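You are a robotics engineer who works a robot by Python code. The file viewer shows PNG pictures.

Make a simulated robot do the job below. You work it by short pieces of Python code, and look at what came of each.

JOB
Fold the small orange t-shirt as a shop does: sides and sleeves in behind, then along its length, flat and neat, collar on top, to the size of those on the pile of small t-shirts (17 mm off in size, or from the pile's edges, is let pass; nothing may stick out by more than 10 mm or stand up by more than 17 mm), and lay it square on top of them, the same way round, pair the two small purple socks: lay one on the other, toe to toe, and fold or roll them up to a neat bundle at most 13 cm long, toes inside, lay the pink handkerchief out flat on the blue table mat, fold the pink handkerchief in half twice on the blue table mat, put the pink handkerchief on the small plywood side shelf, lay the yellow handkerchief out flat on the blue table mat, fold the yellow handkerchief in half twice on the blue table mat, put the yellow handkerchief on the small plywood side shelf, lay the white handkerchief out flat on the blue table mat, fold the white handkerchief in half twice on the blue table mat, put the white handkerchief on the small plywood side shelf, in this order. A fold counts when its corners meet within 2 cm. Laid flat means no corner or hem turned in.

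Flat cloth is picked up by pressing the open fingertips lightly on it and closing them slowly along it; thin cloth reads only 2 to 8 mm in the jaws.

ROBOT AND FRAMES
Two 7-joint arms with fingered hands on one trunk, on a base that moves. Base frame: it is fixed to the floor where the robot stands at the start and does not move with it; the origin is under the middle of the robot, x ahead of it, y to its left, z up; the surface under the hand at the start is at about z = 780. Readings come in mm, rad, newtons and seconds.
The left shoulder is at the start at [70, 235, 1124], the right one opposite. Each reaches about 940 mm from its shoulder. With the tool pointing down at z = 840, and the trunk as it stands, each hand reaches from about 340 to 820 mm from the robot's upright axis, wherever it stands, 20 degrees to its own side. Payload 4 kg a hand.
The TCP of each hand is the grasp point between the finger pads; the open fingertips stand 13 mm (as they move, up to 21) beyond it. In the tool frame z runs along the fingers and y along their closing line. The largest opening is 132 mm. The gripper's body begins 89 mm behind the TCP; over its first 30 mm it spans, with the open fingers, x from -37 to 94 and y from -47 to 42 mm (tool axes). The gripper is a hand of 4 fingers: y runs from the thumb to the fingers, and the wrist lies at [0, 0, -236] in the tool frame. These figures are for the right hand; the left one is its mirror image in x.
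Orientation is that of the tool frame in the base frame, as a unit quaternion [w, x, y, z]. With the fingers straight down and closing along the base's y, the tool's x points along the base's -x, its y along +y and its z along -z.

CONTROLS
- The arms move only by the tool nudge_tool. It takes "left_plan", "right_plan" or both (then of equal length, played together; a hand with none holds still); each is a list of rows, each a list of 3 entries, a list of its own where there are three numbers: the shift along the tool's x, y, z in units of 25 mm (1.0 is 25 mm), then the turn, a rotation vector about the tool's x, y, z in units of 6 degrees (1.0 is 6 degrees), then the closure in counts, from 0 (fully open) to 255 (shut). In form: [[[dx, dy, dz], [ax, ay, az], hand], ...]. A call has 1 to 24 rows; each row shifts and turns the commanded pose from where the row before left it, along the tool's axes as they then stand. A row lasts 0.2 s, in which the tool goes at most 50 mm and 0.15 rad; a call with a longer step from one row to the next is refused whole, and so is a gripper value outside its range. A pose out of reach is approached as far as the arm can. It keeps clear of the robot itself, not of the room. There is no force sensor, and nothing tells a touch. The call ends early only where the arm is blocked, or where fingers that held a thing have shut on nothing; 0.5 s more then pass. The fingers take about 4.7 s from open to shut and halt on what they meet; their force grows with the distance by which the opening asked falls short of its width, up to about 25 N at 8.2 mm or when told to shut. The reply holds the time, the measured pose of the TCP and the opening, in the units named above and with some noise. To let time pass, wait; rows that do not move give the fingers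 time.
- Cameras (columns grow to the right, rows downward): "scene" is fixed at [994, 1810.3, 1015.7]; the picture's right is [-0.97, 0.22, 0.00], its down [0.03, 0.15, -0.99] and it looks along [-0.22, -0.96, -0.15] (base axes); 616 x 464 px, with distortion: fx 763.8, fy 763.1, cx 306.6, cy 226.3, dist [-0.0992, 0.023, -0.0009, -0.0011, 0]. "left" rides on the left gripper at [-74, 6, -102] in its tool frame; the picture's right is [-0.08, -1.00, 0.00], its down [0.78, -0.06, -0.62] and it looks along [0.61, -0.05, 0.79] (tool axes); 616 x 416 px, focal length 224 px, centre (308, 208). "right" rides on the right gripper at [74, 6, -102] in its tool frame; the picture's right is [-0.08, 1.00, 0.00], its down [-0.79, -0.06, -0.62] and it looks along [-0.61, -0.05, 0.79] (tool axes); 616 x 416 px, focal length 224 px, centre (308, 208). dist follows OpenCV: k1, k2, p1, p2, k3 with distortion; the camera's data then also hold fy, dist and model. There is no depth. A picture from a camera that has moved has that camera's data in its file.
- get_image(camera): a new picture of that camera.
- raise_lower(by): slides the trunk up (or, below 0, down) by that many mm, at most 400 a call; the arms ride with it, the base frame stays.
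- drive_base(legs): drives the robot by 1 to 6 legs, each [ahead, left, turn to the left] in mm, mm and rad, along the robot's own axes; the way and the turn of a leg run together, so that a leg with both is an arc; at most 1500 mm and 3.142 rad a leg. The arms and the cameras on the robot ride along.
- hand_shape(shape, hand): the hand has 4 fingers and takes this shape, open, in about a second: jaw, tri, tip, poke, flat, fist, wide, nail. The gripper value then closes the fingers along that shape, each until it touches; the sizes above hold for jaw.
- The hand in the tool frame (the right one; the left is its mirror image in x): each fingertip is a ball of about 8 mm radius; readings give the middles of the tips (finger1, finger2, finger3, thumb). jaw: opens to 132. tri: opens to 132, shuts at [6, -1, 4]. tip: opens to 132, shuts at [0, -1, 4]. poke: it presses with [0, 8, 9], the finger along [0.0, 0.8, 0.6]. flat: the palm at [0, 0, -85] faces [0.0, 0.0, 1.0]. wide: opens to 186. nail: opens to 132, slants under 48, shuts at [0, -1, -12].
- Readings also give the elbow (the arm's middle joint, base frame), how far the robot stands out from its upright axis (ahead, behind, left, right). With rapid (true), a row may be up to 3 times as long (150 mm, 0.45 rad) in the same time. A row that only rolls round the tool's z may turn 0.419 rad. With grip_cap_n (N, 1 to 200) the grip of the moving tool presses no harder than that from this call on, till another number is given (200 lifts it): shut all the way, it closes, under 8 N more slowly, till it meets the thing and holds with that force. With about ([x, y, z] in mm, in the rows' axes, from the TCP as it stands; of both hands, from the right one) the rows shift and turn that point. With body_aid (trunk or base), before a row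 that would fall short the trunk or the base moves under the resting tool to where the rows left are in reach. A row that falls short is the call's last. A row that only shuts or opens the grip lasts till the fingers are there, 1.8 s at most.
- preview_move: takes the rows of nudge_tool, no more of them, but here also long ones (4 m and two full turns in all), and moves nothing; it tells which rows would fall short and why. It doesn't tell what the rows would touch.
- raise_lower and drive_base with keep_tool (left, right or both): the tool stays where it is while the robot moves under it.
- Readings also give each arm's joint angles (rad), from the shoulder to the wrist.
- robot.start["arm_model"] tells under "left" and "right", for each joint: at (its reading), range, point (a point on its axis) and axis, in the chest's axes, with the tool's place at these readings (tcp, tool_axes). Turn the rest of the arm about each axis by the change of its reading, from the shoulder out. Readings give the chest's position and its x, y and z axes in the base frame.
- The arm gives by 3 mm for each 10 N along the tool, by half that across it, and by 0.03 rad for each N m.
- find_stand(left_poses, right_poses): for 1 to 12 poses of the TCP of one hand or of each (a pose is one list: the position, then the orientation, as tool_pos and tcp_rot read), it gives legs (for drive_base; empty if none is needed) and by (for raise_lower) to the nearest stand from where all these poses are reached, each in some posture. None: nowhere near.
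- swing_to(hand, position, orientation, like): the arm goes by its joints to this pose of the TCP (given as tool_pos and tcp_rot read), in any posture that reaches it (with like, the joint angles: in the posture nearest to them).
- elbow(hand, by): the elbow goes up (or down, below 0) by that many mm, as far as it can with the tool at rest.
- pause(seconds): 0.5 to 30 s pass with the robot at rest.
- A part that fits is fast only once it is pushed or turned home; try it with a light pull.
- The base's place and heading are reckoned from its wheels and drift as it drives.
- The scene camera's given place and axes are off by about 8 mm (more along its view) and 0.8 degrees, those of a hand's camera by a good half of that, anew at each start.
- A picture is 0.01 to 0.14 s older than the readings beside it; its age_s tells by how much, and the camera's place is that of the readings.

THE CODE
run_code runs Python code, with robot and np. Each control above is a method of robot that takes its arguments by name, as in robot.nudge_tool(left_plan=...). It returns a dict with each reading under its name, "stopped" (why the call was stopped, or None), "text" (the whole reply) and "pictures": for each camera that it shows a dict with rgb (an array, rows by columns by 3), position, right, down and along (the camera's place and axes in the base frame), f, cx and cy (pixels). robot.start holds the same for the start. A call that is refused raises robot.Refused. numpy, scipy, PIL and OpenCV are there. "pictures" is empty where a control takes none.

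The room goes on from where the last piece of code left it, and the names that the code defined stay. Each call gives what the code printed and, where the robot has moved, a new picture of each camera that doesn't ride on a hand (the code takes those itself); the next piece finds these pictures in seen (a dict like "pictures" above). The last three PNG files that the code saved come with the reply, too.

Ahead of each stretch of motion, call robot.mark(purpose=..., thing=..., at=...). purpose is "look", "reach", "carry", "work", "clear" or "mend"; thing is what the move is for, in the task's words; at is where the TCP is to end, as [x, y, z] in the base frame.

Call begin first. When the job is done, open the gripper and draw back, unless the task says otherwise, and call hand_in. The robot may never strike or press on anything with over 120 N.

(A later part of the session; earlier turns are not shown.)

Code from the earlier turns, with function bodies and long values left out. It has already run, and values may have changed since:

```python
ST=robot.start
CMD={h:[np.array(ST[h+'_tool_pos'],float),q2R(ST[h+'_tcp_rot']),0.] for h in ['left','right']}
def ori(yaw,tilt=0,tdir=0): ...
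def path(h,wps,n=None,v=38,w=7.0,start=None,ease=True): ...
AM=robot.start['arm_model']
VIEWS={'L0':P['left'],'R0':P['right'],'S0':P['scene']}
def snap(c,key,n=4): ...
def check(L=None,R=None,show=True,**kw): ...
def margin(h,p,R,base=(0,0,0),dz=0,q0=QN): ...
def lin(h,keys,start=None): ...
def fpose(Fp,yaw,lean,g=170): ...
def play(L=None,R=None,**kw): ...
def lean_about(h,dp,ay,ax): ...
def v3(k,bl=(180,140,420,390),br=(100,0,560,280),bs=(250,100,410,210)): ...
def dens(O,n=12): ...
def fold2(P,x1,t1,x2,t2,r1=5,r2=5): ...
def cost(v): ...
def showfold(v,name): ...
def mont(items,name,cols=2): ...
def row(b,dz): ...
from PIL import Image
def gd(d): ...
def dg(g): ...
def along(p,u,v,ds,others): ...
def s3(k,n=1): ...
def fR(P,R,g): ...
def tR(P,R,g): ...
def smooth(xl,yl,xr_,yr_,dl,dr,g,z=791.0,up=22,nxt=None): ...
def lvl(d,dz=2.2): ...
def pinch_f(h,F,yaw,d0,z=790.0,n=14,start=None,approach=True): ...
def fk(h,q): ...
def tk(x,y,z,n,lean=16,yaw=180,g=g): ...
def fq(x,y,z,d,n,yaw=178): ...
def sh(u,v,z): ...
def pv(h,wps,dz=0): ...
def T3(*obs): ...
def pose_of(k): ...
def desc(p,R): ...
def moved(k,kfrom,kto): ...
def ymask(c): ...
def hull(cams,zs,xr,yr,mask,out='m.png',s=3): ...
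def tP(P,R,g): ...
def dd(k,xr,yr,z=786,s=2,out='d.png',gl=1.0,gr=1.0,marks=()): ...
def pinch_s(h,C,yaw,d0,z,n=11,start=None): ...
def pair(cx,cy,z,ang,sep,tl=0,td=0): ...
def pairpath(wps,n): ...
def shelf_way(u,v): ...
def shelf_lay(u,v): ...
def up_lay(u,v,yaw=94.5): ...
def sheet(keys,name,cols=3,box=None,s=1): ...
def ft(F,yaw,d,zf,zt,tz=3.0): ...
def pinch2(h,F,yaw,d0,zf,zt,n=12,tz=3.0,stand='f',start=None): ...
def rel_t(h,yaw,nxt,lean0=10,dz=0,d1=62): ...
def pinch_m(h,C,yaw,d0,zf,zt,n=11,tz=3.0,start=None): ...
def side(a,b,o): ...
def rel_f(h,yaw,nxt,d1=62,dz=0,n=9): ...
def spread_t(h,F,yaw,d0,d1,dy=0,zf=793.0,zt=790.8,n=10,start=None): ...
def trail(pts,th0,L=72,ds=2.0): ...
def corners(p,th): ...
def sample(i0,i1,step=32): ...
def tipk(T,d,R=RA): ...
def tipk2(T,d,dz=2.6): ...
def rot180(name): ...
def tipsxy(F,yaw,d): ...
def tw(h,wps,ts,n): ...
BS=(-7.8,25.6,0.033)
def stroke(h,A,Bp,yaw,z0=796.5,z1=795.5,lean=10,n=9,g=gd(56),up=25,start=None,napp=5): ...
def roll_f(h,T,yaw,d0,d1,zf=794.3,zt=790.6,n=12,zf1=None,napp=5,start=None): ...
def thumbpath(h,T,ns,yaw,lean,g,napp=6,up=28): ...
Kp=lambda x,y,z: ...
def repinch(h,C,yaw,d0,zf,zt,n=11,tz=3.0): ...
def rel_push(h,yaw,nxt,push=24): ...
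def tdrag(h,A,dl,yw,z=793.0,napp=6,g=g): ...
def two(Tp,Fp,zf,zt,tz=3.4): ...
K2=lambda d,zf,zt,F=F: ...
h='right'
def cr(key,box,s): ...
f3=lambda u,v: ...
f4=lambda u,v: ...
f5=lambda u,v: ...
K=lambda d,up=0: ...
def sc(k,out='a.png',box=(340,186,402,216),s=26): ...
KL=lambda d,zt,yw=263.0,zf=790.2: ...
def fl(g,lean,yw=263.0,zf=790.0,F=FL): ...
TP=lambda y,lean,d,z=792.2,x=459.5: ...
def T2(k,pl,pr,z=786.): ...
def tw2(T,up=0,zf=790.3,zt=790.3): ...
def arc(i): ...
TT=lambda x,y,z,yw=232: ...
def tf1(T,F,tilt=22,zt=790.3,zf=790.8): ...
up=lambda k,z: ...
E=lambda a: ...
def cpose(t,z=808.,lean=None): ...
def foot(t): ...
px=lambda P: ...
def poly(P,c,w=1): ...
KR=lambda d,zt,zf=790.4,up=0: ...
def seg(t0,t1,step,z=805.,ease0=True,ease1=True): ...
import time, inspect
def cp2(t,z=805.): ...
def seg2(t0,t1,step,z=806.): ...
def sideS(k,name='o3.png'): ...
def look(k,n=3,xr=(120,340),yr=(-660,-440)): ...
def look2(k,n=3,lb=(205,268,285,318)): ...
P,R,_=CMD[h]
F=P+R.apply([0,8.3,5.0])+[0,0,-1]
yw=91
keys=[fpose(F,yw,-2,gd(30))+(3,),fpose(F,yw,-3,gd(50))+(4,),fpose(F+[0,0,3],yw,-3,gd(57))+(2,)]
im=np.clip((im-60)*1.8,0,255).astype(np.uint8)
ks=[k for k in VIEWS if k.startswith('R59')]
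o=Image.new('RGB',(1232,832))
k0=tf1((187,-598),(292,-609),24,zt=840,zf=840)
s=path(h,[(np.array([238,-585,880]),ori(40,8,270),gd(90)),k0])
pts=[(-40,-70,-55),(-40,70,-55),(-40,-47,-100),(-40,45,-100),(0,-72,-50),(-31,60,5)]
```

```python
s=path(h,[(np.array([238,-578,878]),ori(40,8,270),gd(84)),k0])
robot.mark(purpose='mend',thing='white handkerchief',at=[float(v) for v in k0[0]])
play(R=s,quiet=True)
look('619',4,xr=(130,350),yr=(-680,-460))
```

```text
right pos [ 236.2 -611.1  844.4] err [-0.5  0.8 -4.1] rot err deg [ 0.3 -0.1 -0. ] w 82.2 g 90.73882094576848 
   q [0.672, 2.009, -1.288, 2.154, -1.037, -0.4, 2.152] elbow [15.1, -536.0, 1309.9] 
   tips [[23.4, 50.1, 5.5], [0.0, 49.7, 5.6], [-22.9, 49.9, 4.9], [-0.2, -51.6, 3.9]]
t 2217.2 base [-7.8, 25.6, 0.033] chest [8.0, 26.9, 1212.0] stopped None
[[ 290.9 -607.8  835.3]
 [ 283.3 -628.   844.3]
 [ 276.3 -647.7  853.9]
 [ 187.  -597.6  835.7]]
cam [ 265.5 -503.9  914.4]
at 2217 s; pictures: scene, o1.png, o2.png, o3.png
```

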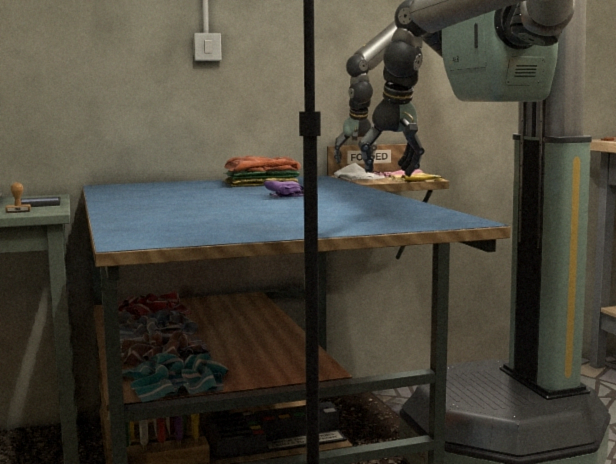

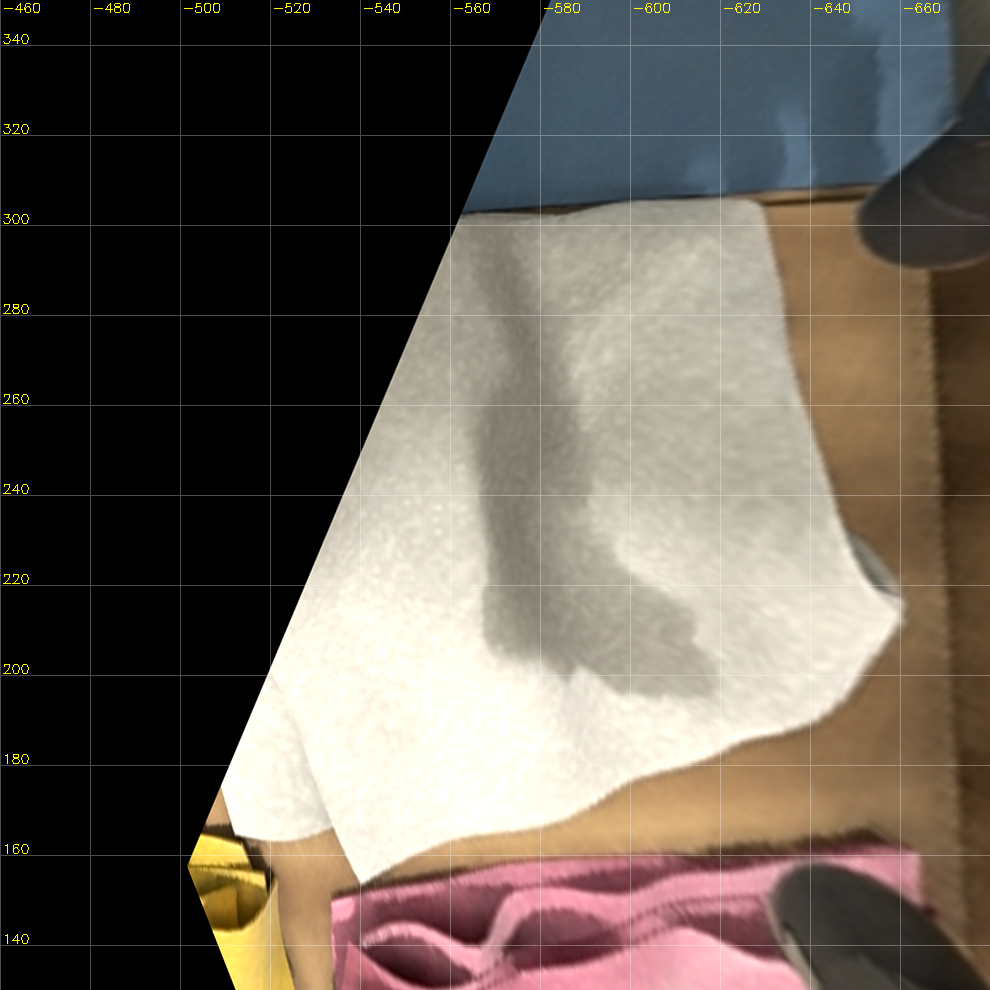

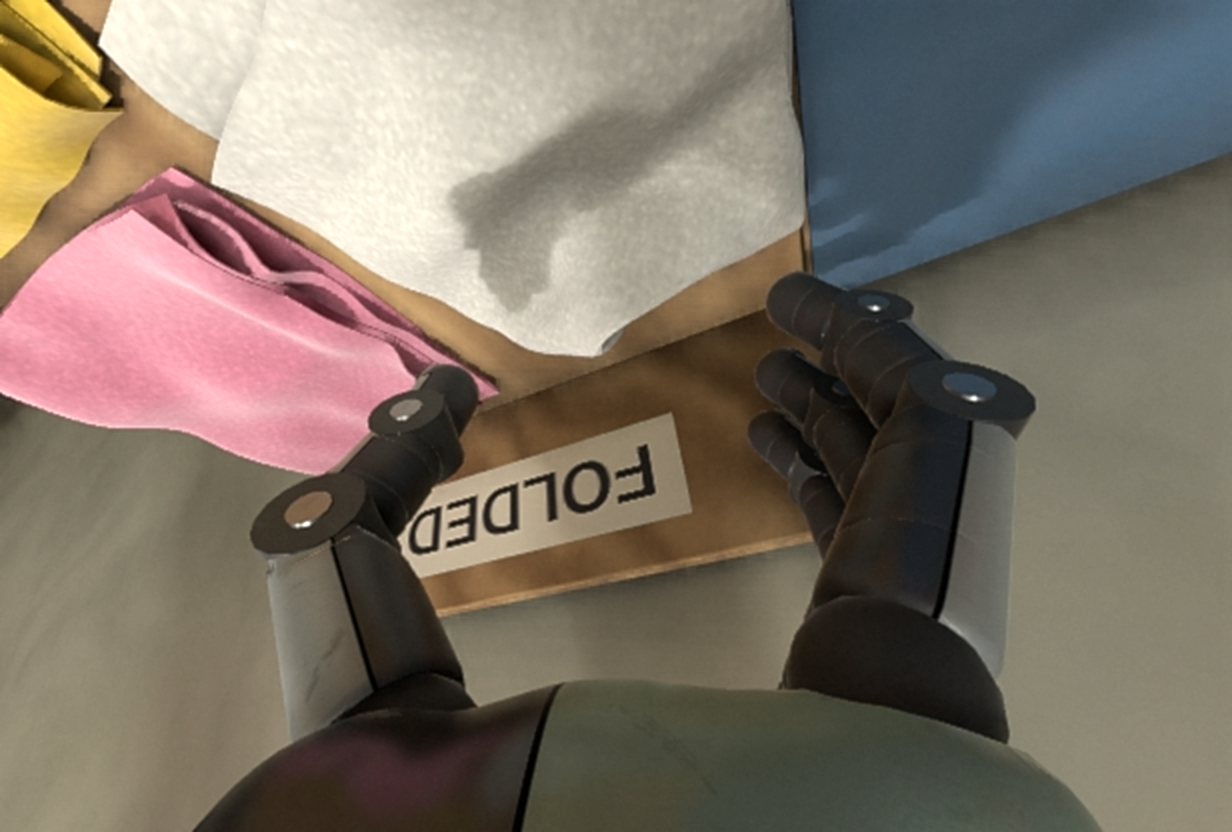

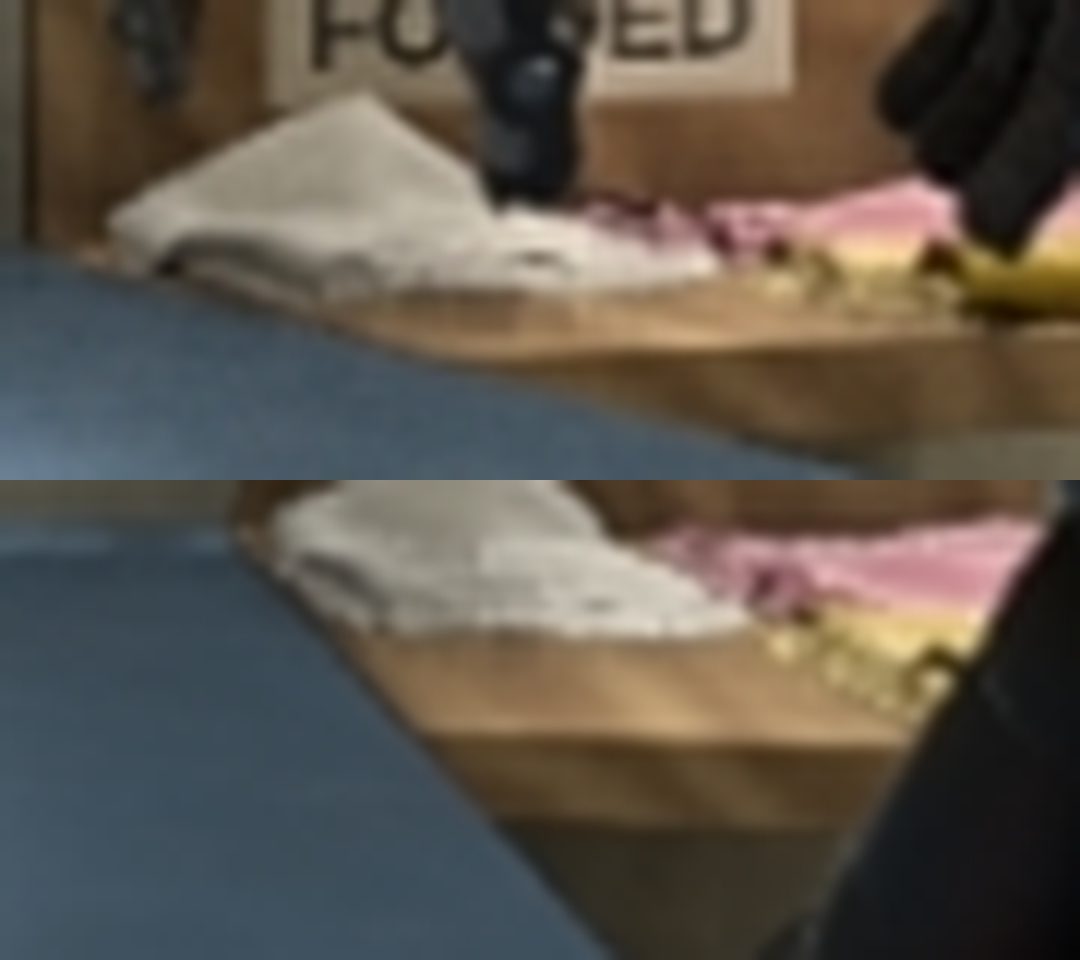

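```python
dzs=4.2
ka=tf1((187,-599),(291,-613),24,zt=803+dzs,zf=804+dzs)
k1=tf1((188,-598),(294,-614),24,zt=790.5+dzs,zf=789.5+dzs)
k2=tf1((192,-596),(318,-614),24,zt=790.5+dzs,zf=789.5+dzs)
s=lin(h,[ka+(2,),k1+(3,),k2+(8,),k2+(1,)])
robot.mark(purpose='mend',thing='white handkerchief',at=[float(v) for v in k2[0]])
play(R=s,quiet=True)
look('620',3,xr=(130,350),yr=(-680,-460))
```

```text
right pos [ 245.8 -614.3  803.3] err [-6.6 -0.9  0.5] rot err deg [-0.1 -0.4 -0.5] w 105.3 g 47.94766862990733 
   q [0.628, 1.88, -1.307, 2.047, -1.019, -0.445, 2.159] elbow [44.1, -547.0, 1278.0] 
   tips [[23.0, 54.1, 6.8], [0.0, 61.2, 6.1], [-22.0, 62.1, 6.2], [0.1, -63.2, 2.2]]
t 2220.5 base [-7.9, 25.6, 0.031] chest [5.3, 28.3, 1212.3] stopped None
[[ 304.  -613.8  792.4]
 [ 303.5 -635.5  802.8]
 [ 297.5 -654.8  811.6]
 [ 185.8 -595.8  796. ]]
cam [ 277.8 -507.4  872.6]
at 2220 s; pictures: scene, o1.png, o2.png, o3.png
```

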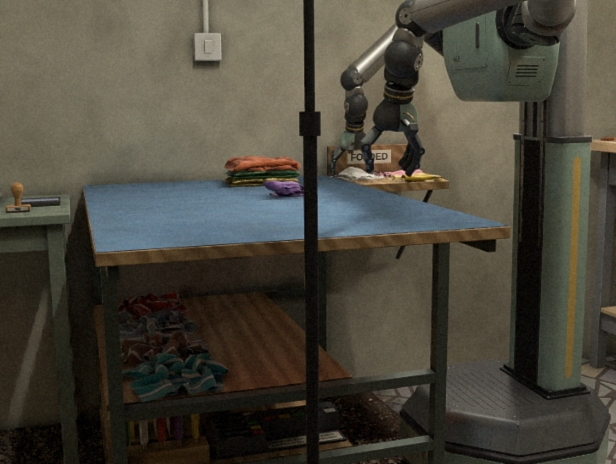

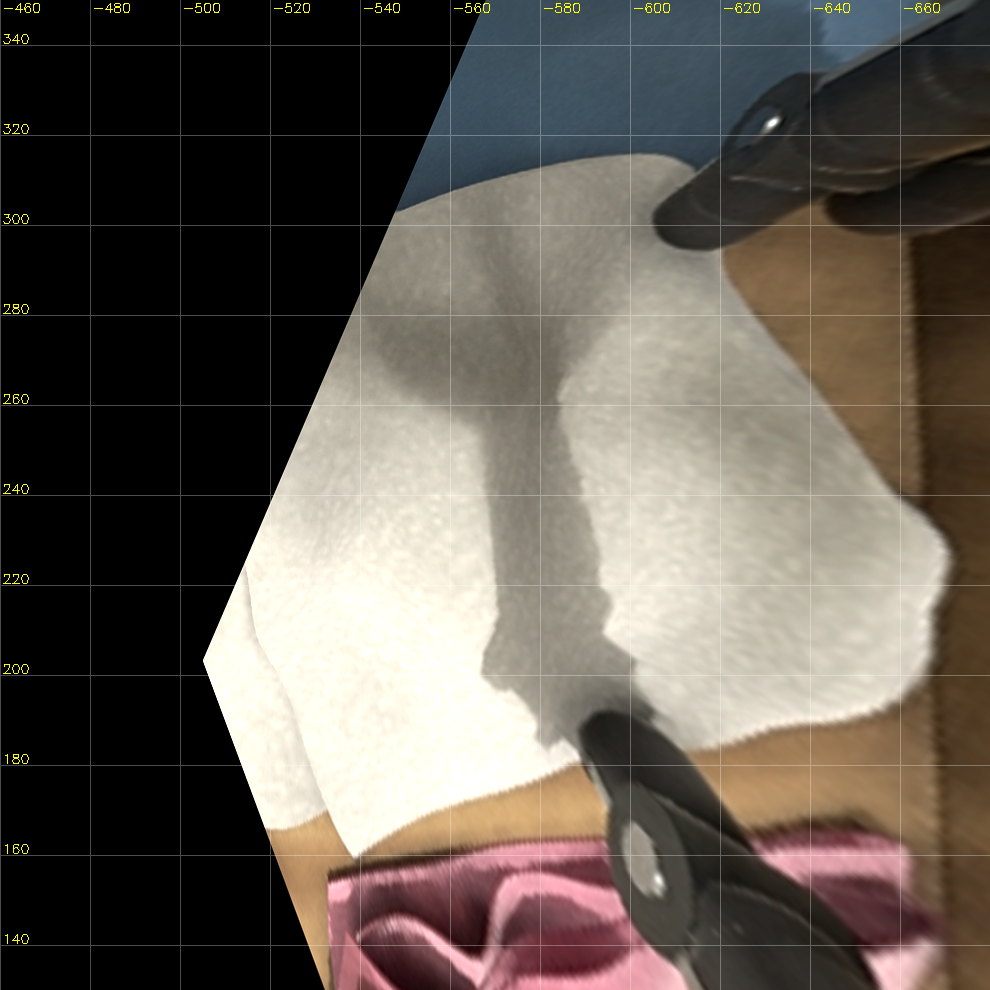

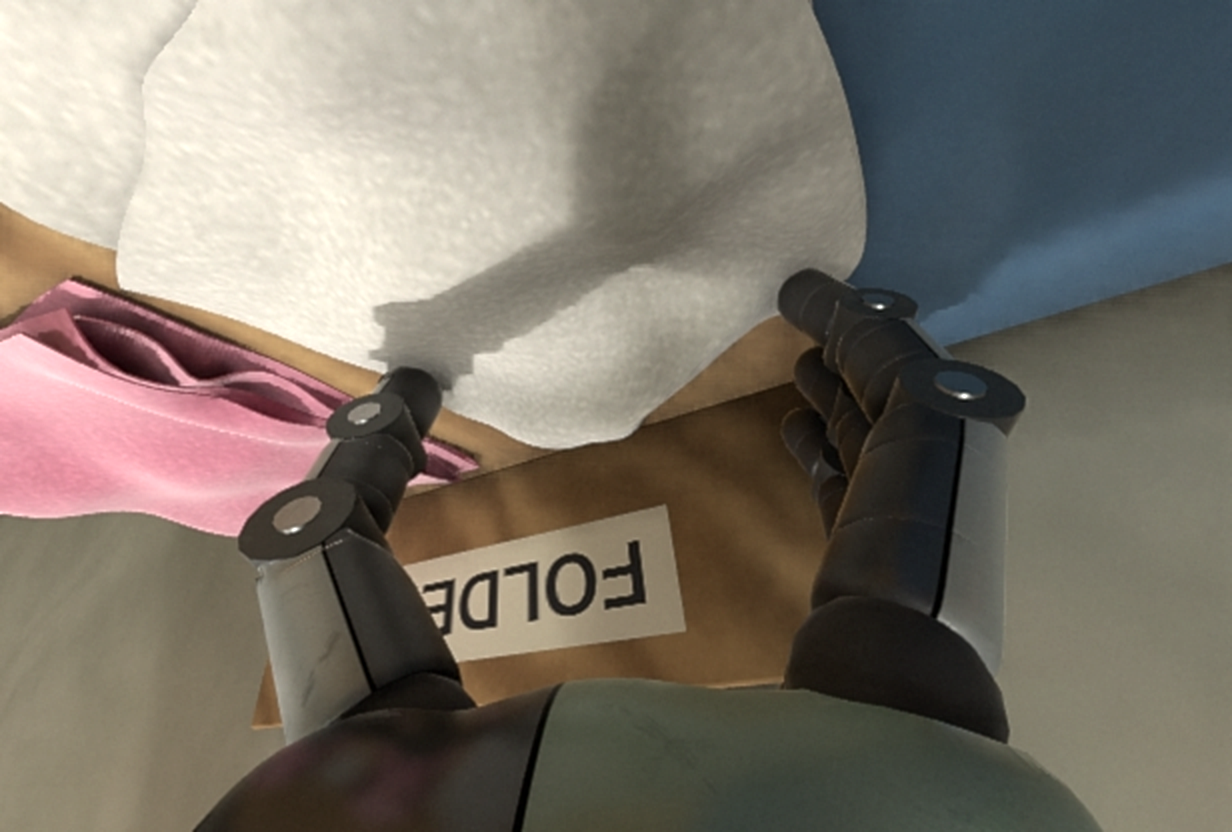

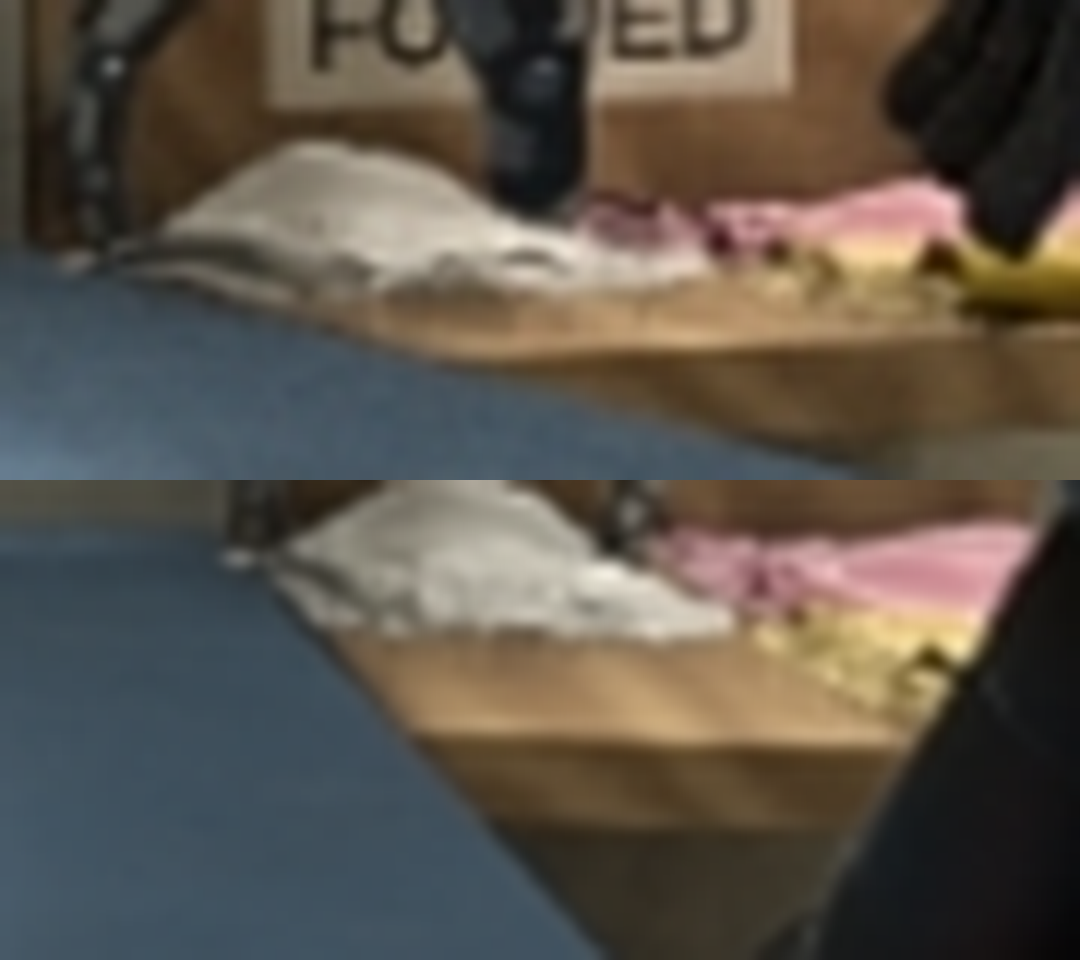

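```python
k1=tf1((188,-597),(305,-613),24,zt=802+dzs,zf=800+dzs)
k2=tf1((192,-590),(296,-604),22,zt=836+dzs,zf=836+dzs)
s=lin(h,[k1+(2,),k2+(4,)])
robot.mark(purpose='clear',thing='white handkerchief',at=[float(v) for v in k2[0]])
play(R=s,quiet=True)
look('621',4,xr=(130,350),yr=(-680,-460))
```

```text
right pos [ 240.9 -605.5  844.5] err [-0.   0.1 -3.9] rot err deg [0.1 0.1 0.2] w 84.3 g 91.99907283809395 
   q [0.707, 1.993, -1.279, 2.142, -1.084, -0.358, 2.18] elbow [15.0, -537.1, 1302.9] 
   tips [[22.6, 49.3, 4.3], [0.1, 50.3, 4.4], [-23.5, 50.9, 5.2], [-0.1, -49.9, 3.2]]
t 2222.2 base [-7.8, 25.6, 0.033] chest [8.2, 26.9, 1210.9] stopped None
[[ 294.7 -603.4  836.9]
 [ 288.1 -623.4  845. ]
 [ 280.8 -644.4  852.9]
 [ 193.8 -590.6  837. ]]
cam [ 273.1 -501.4  917.8]
at 2222 s; pictures: scene, o1.png, o2.png, o3.png
```

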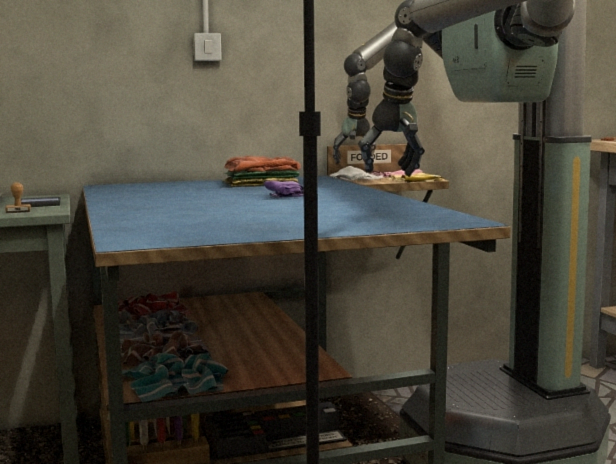

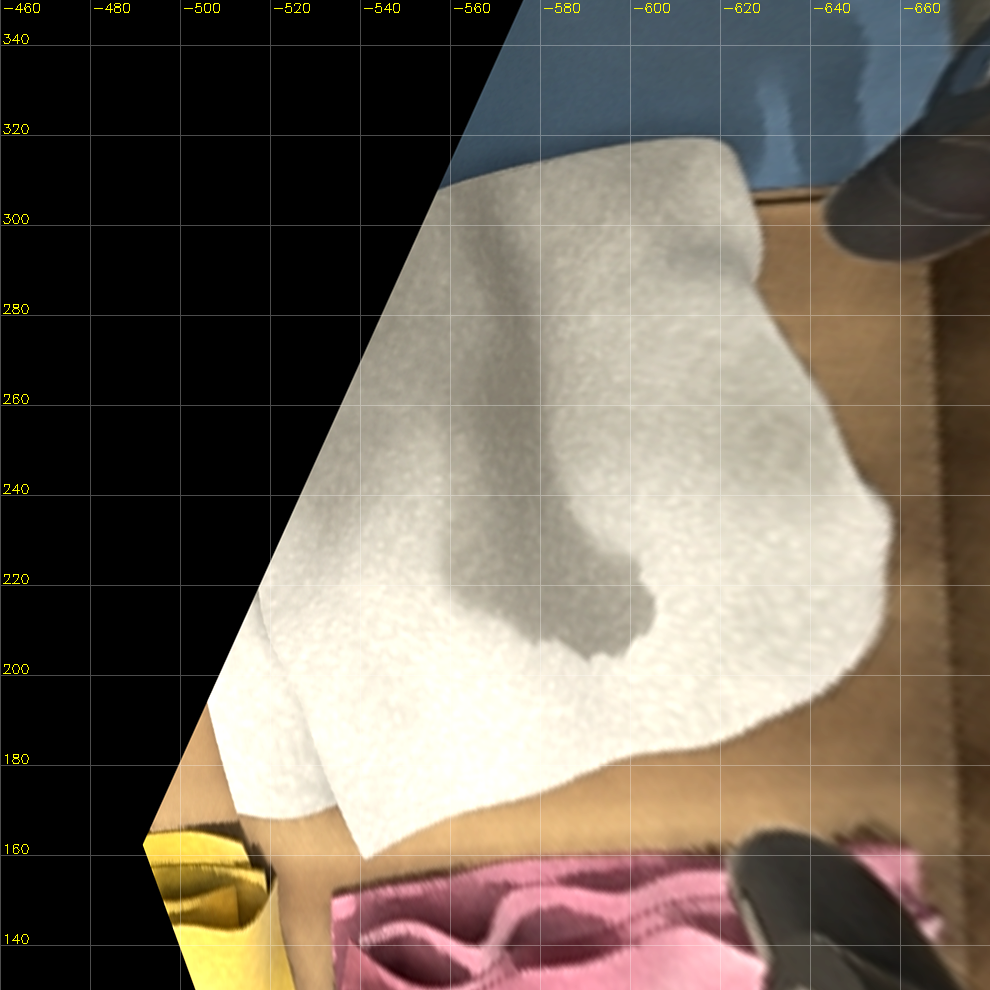

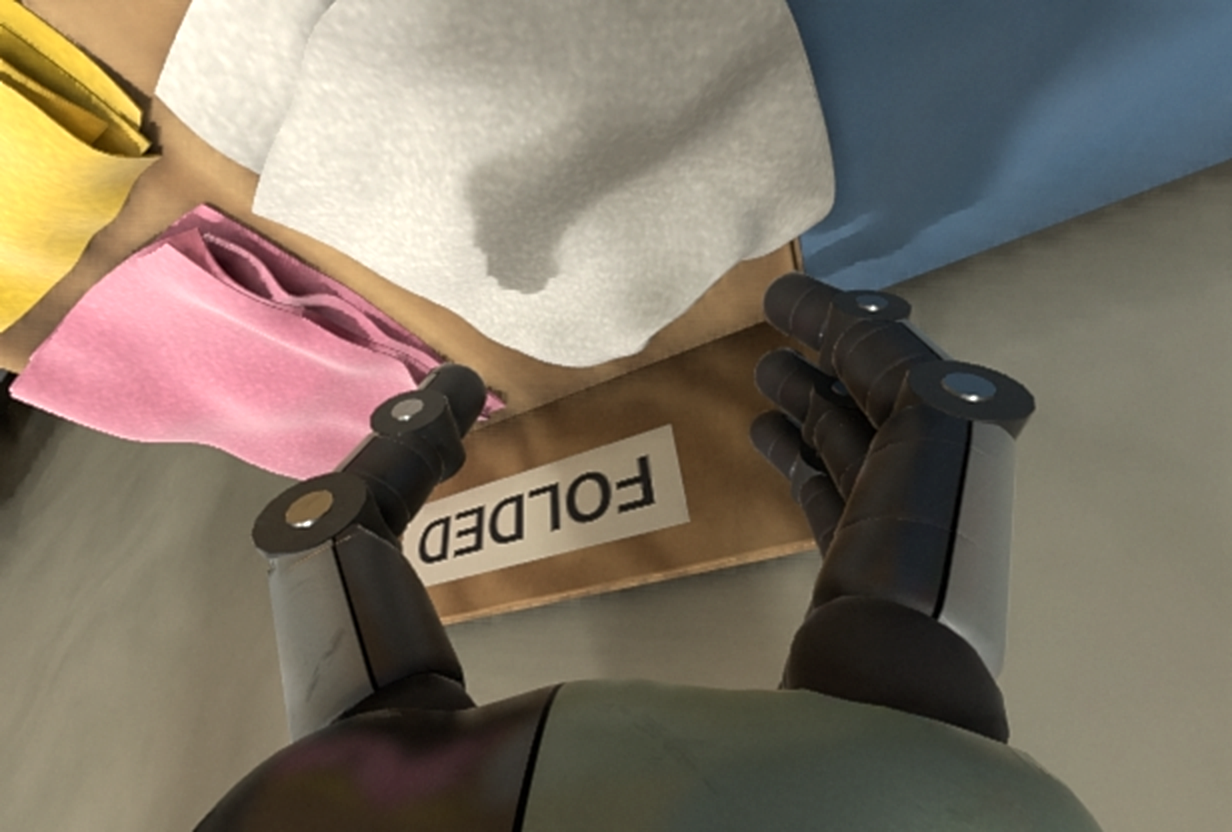

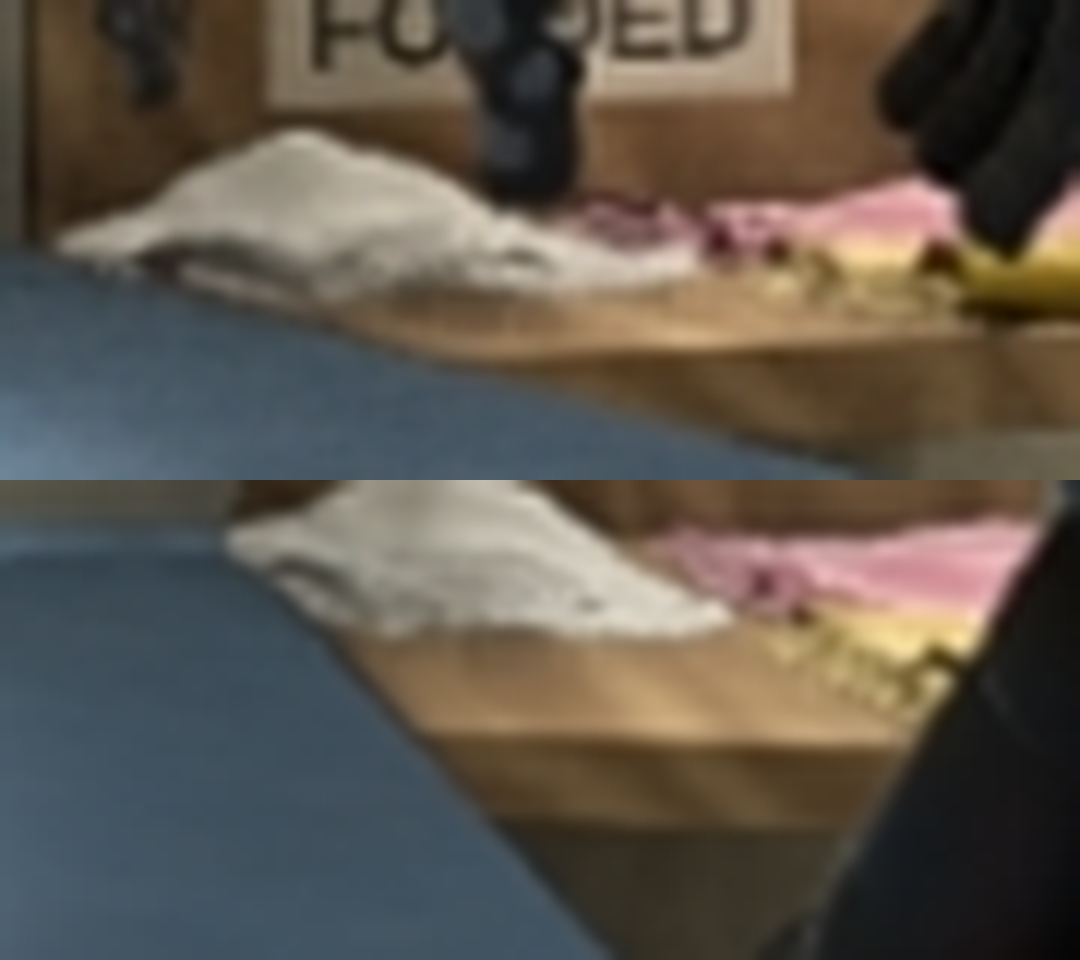

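```python
kh=tf1((213,-629),(301,-607),22,zt=818+dzs,zf=818+dzs)
ka=tf1((212,-631),(302,-608),22,zt=805+dzs,zf=804+dzs)
k1=tf1((213,-630),(302,-608),22,zt=790.5+dzs,zf=794+dzs)
k2=tf1((192,-630),(298,-609),22,zt=790.5+dzs,zf=793+dzs)
s=lin(h,[kh+(2,),ka+(2,),k1+(3,),k2+(7,),k2+(1,)])
print([round(min((a[0]+a[1].apply(q))[1] for q in [(-40,-70,-55),(-40,70,-55),(-40,-47,-100),(0,-72,-50),(-31,50,5)])) for a in s])
robot.mark(purpose='mend',thing='white handkerchief',at=[float(v) for v in k2[0]])
play(R=s,quiet=True)
look('622',3,xr=(130,350),yr=(-680,-460))
```

```text
[-655, -657, -658, -658, -658, -658, -658, -659, -659, -659, -659, -659, -659, -659, -659]
right pos [ 245.8 -628.7  802.8] err [ 1.  -0.  -1.3] rot err deg [ 0.   0.3 -0.2] w 88.5 g 85.76422086433391 
   q [0.661, 2.014, -1.473, 2.066, -0.67, -0.389, 1.679] elbow [11.0, -535.0, 1307.0] 
   tips [[23.4, 51.1, 5.1], [-0.6, 52.1, 5.1], [-23.5, 50.9, 5.2], [0.4, -59.2, 3.1]]
t 2226.1 base [-7.8, 25.6, 0.033] chest [7.9, 27.5, 1210.5] stopped None
[[ 298.1 -608.9  795.2]
 [ 298.1 -631.2  803.9]
 [ 295.9 -652.6  811.9]
 [ 187.3 -629.3  793.4]]
cam [ 241.1 -519.5  876.6]
at 2226 s; pictures: scene, o1.png, o2.png, o3.png
```

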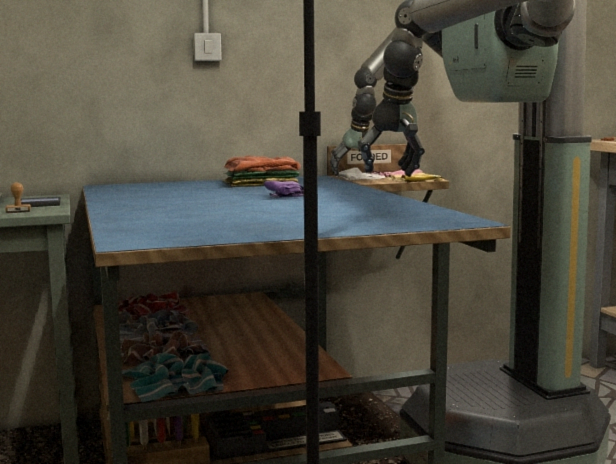

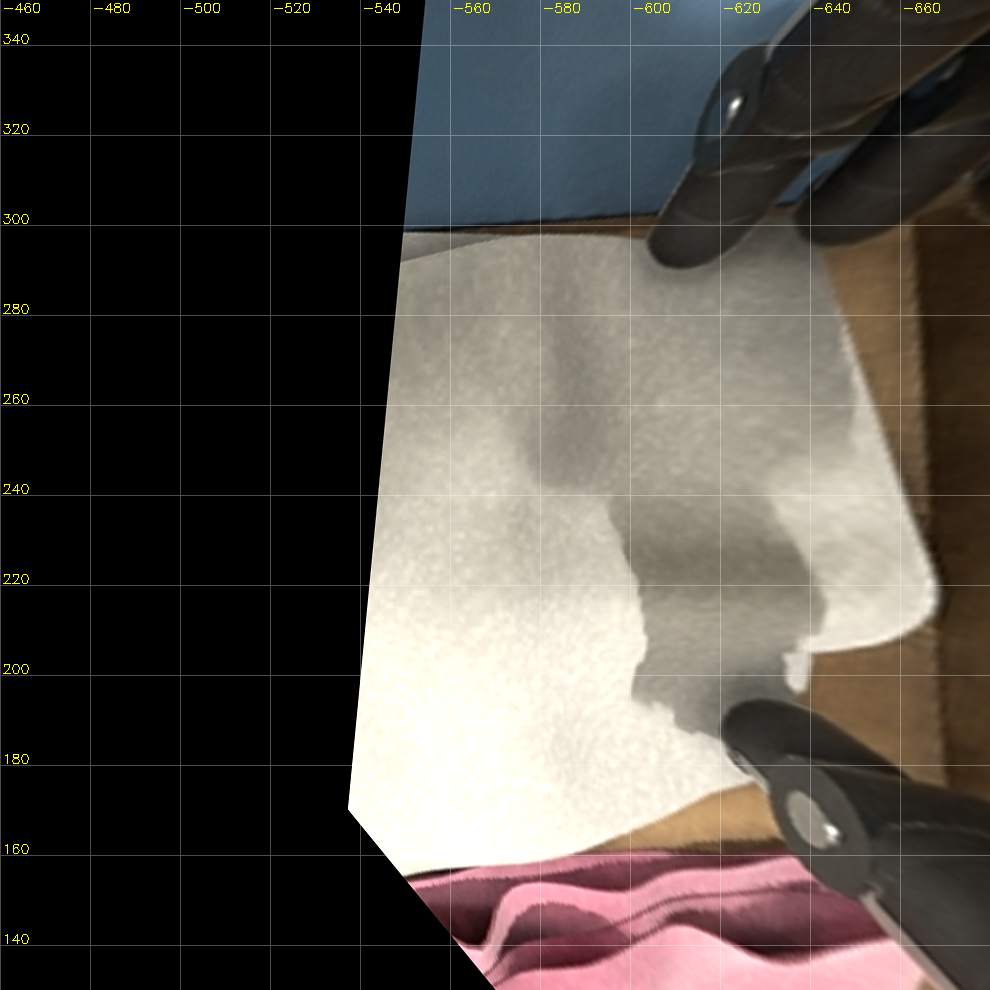

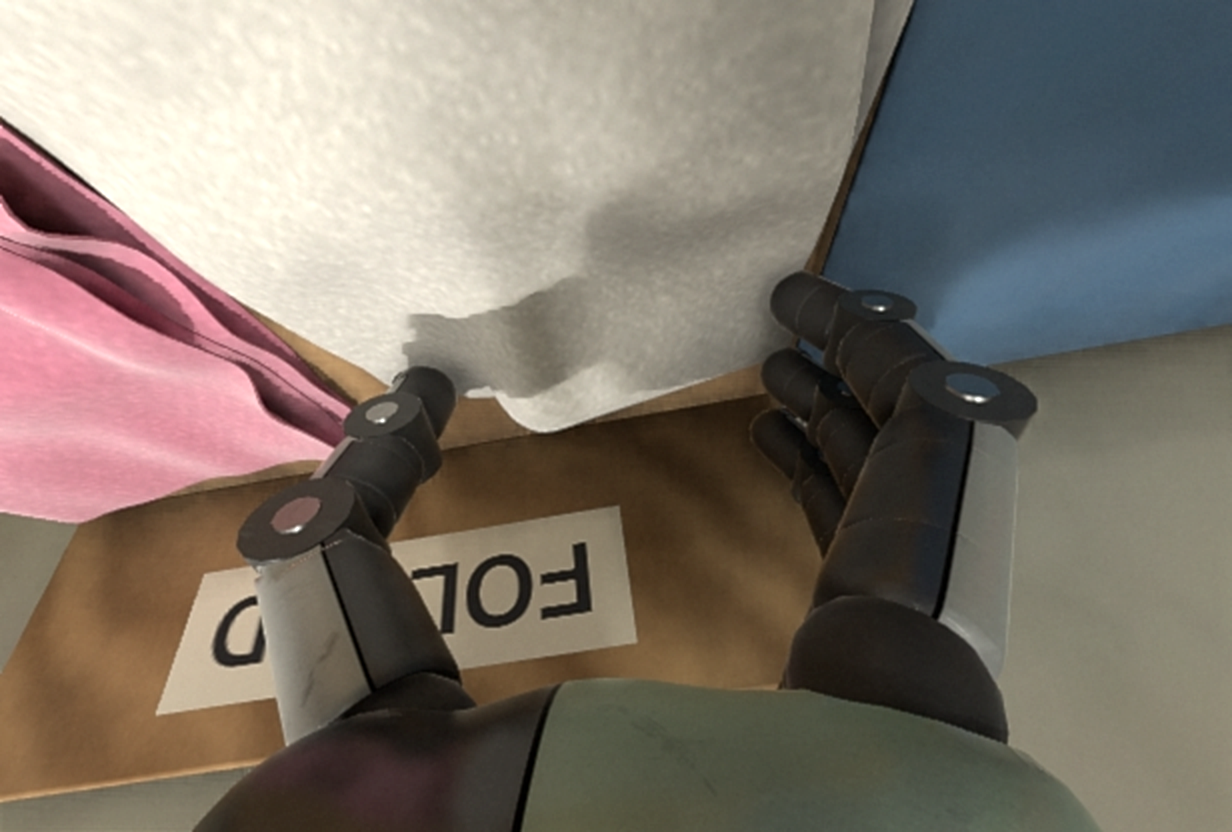

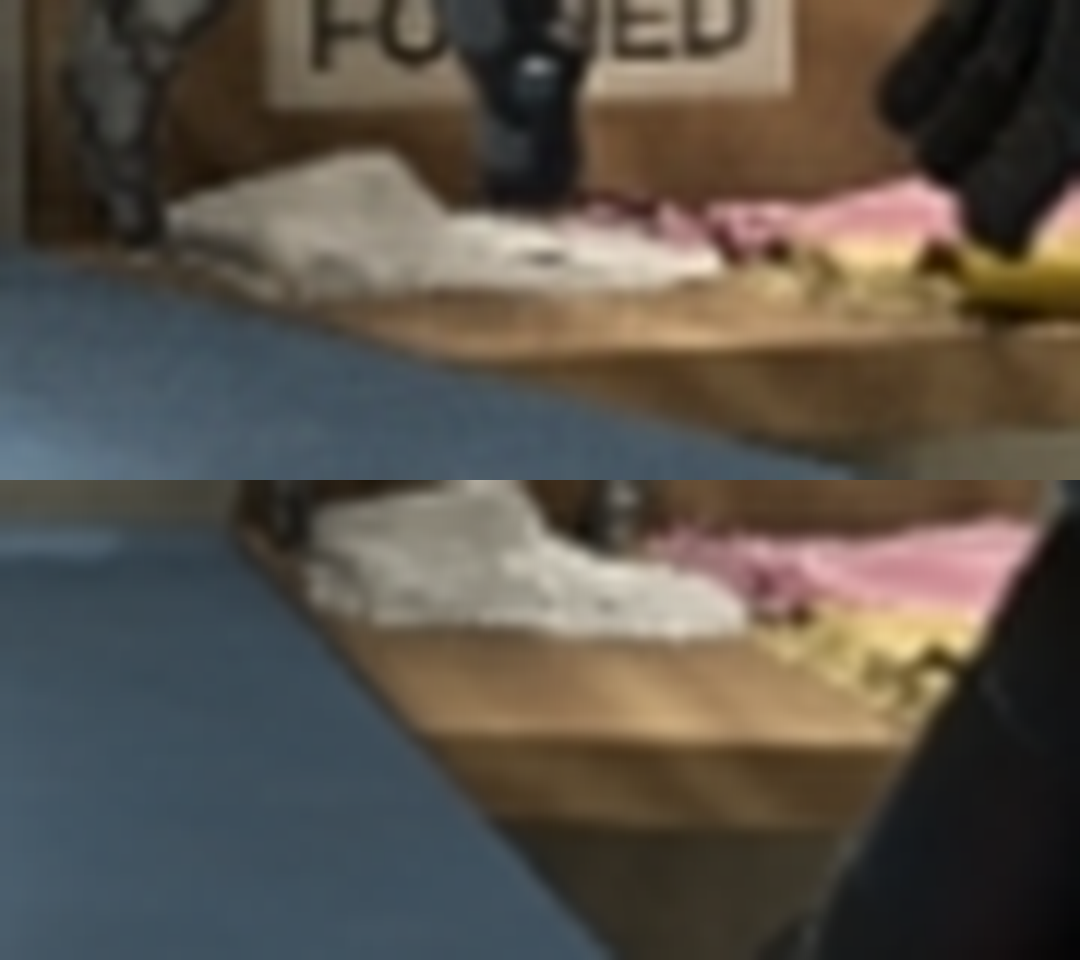

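```python
ka=tf1((189,-630),(297,-610),22,zt=791.5+dzs,zf=812+dzs)
kb=tf1((189,-630),(280,-614),22,zt=791.5+dzs,zf=812+dzs)
k1=tf1((189,-630),(281,-615),22,zt=790+dzs,zf=789+dzs)
k2=tf1((177,-631),(288,-614),22,zt=790+dzs,zf=789+dzs)
s=lin(h,[ka+(2,),kb+(5,),kb+(1,),k1+(4,),k2+(7,),k2+(1,)])
print([round(min((a[0]+a[1].apply(q))[1] for q in [(-40,-70,-55),(-40,70,-55),(-40,-47,-100),(0,-72,-50),(-31,50,5)])) for a in s])
robot.mark(purpose='mend',thing='white handkerchief',at=[float(v) for v in k2[0]])
play(R=s,quiet=True)
look('623',3,xr=(130,350),yr=(-680,-460))
```

```text
[-660, -661, -662, -663, -663, -664, -665, -665, -665, -665, -665, -665, -665, -665, -665, -665, -664, -664, -664, -664]
right pos [ 232.3 -631.   801.4] err [ 0.1  0.6 -0.6] rot err deg [ 0.2  0.1 -0.3] w 93.1 g 77.44806820763553 
   q [0.642, 2.011, -1.464, 2.061, -0.703, -0.389, 1.724] elbow [14.0, -536.0, 1308.1] 
   tips [[23.3, 55.6, 5.3], [-0.2, 54.3, 5.1], [-23.5, 53.0, 4.8], [-0.2, -58.1, 2.9]]
t 2230.5 base [-7.8, 25.6, 0.033] chest [7.4, 28.0, 1210.6] stopped None
[[ 289.5 -613.5  792.4]
 [ 286.7 -635.2  801. ]
 [ 283.8 -656.7  809.6]
 [ 174.6 -629.9  794.2]]
cam [ 234.2 -521.6  874.6]
at 2231 s; pictures: scene, o1.png, o2.png, o3.png
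```

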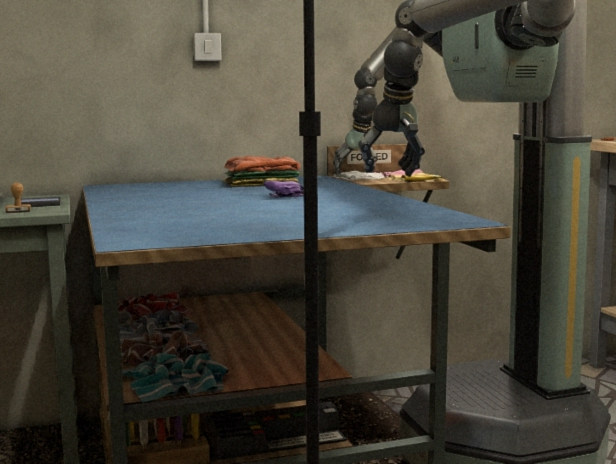

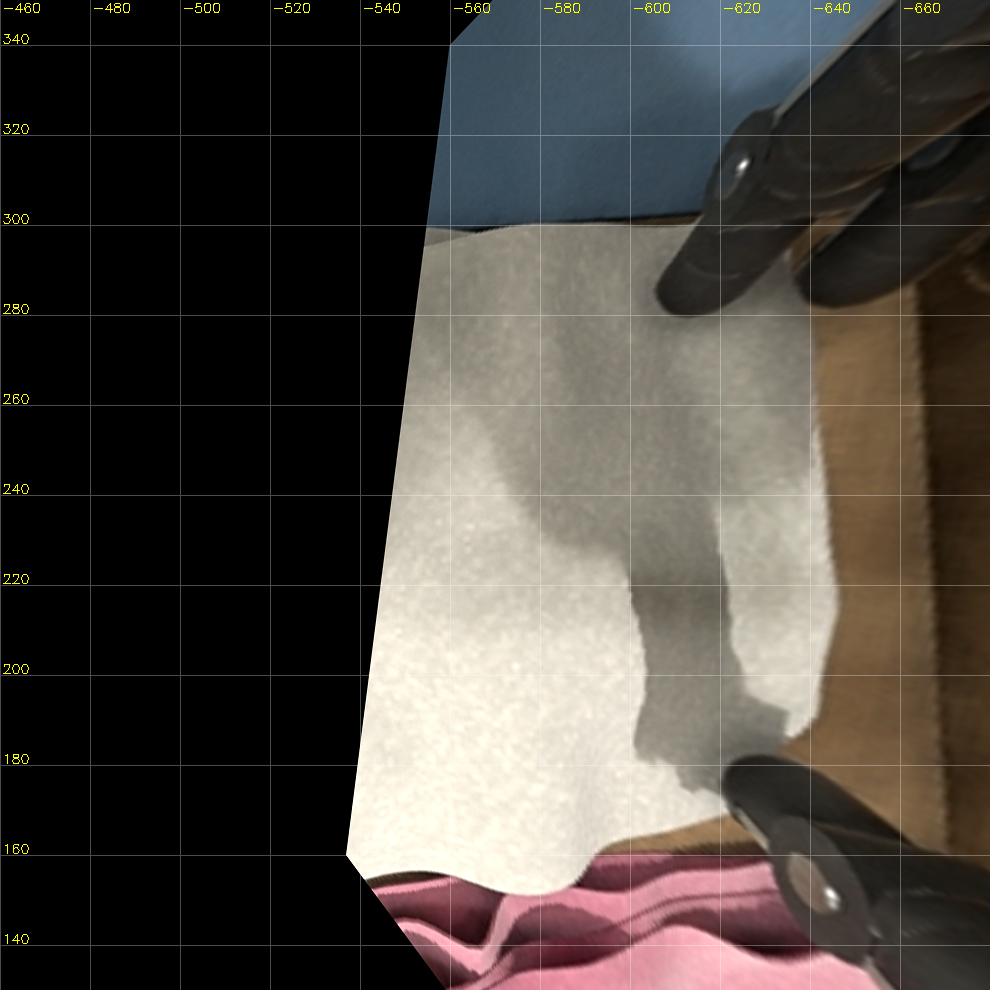

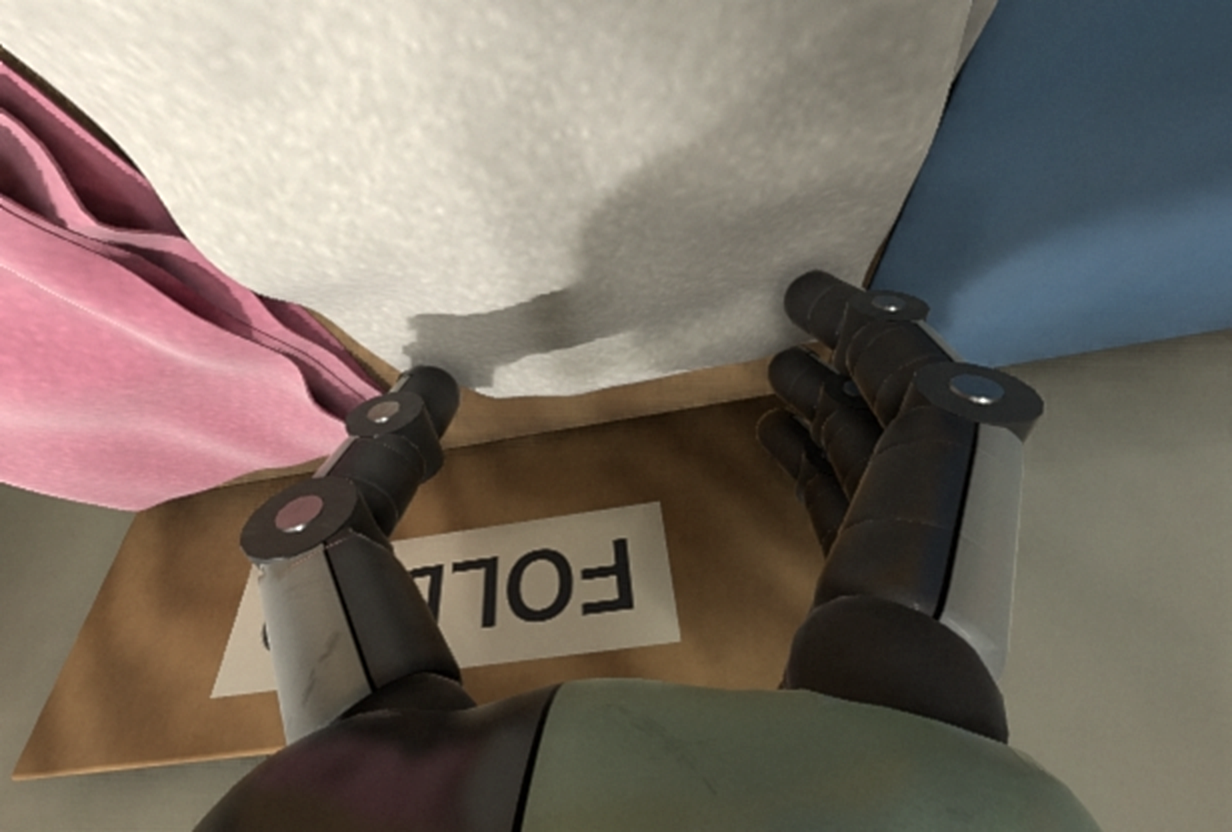

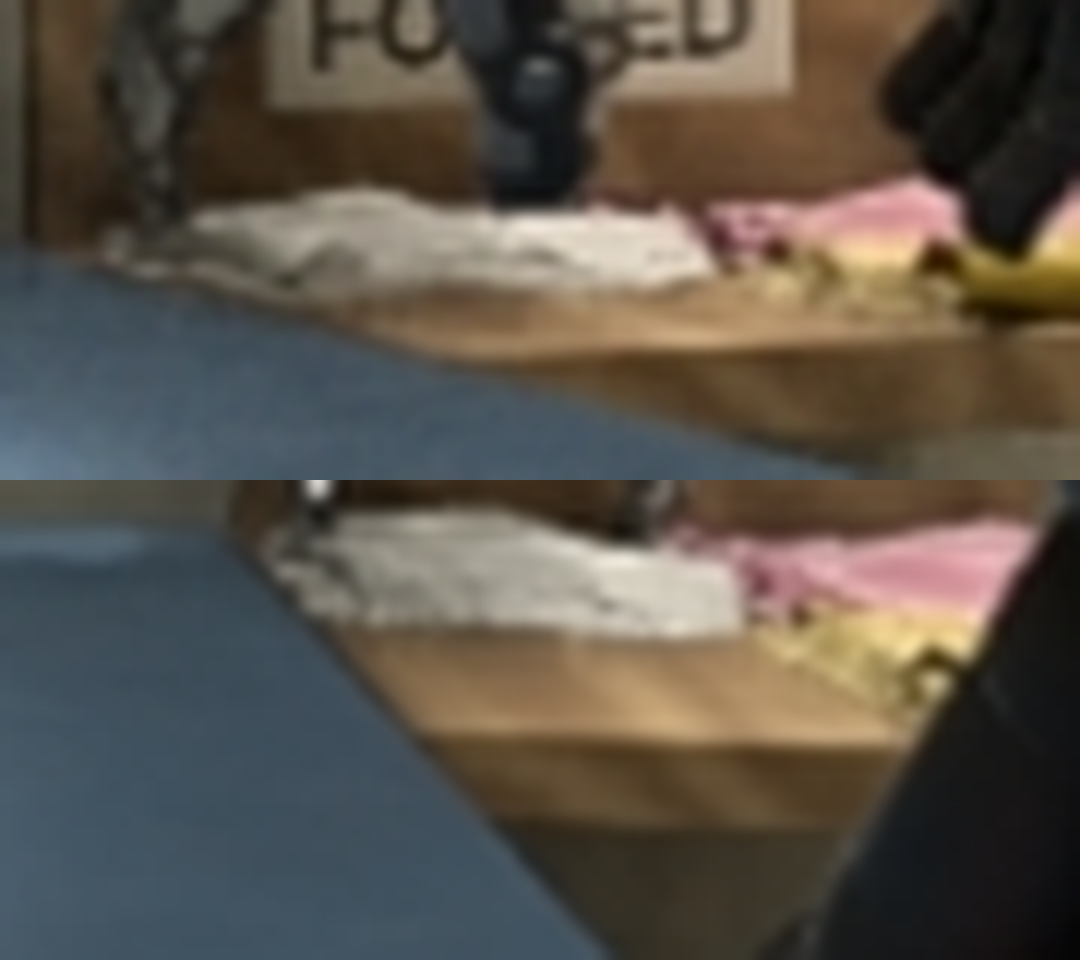

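```python
ka=tf1((176,-630),(288,-614),22,zt=812+dzs,zf=812+dzs)
kb=tf1((176,-560),(272,-545),14,zt=865,zf=868)
s=lin(h,[ka+(3,)]); s+=path(h,[kb],start=ka)
robot.mark(purpose='mend',thing='white handkerchief',at=[float(v) for v in kb[0]])
play(R=s,quiet=True)
look('624',5,xr=(120,340),yr=(-680,-460))
```

```text
right pos [ 222.7 -562.8  869.3] err [-0.6 -0.1 -4. ] rot err deg [-0.  -0.  -0.3] w 77.3 g 107.33052539828869 
   q [0.742, 2.211, -1.363, 2.29, -0.85, -0.206, 1.838] elbow [-36.9, -507.0, 1350.1] 
   tips [[22.7, 46.2, 5.3], [0.2, 45.4, 5.8], [-22.8, 45.0, 5.1], [0.8, -49.5, 4.5]]
t 2232.4 base [-7.8, 25.6, 0.033] chest [7.7, 27.1, 1212.2] stopped None
[[ 271.2 -545.7  863.8]
 [ 268.2 -567.5  868.2]
 [ 265.5 -589.6  874. ]
 [ 174.1 -559.2  859.7]]
cam [ 224.4 -465.5  957.4]
at 2232 s; pictures: scene, o1.png, o2.png, o3.png
```

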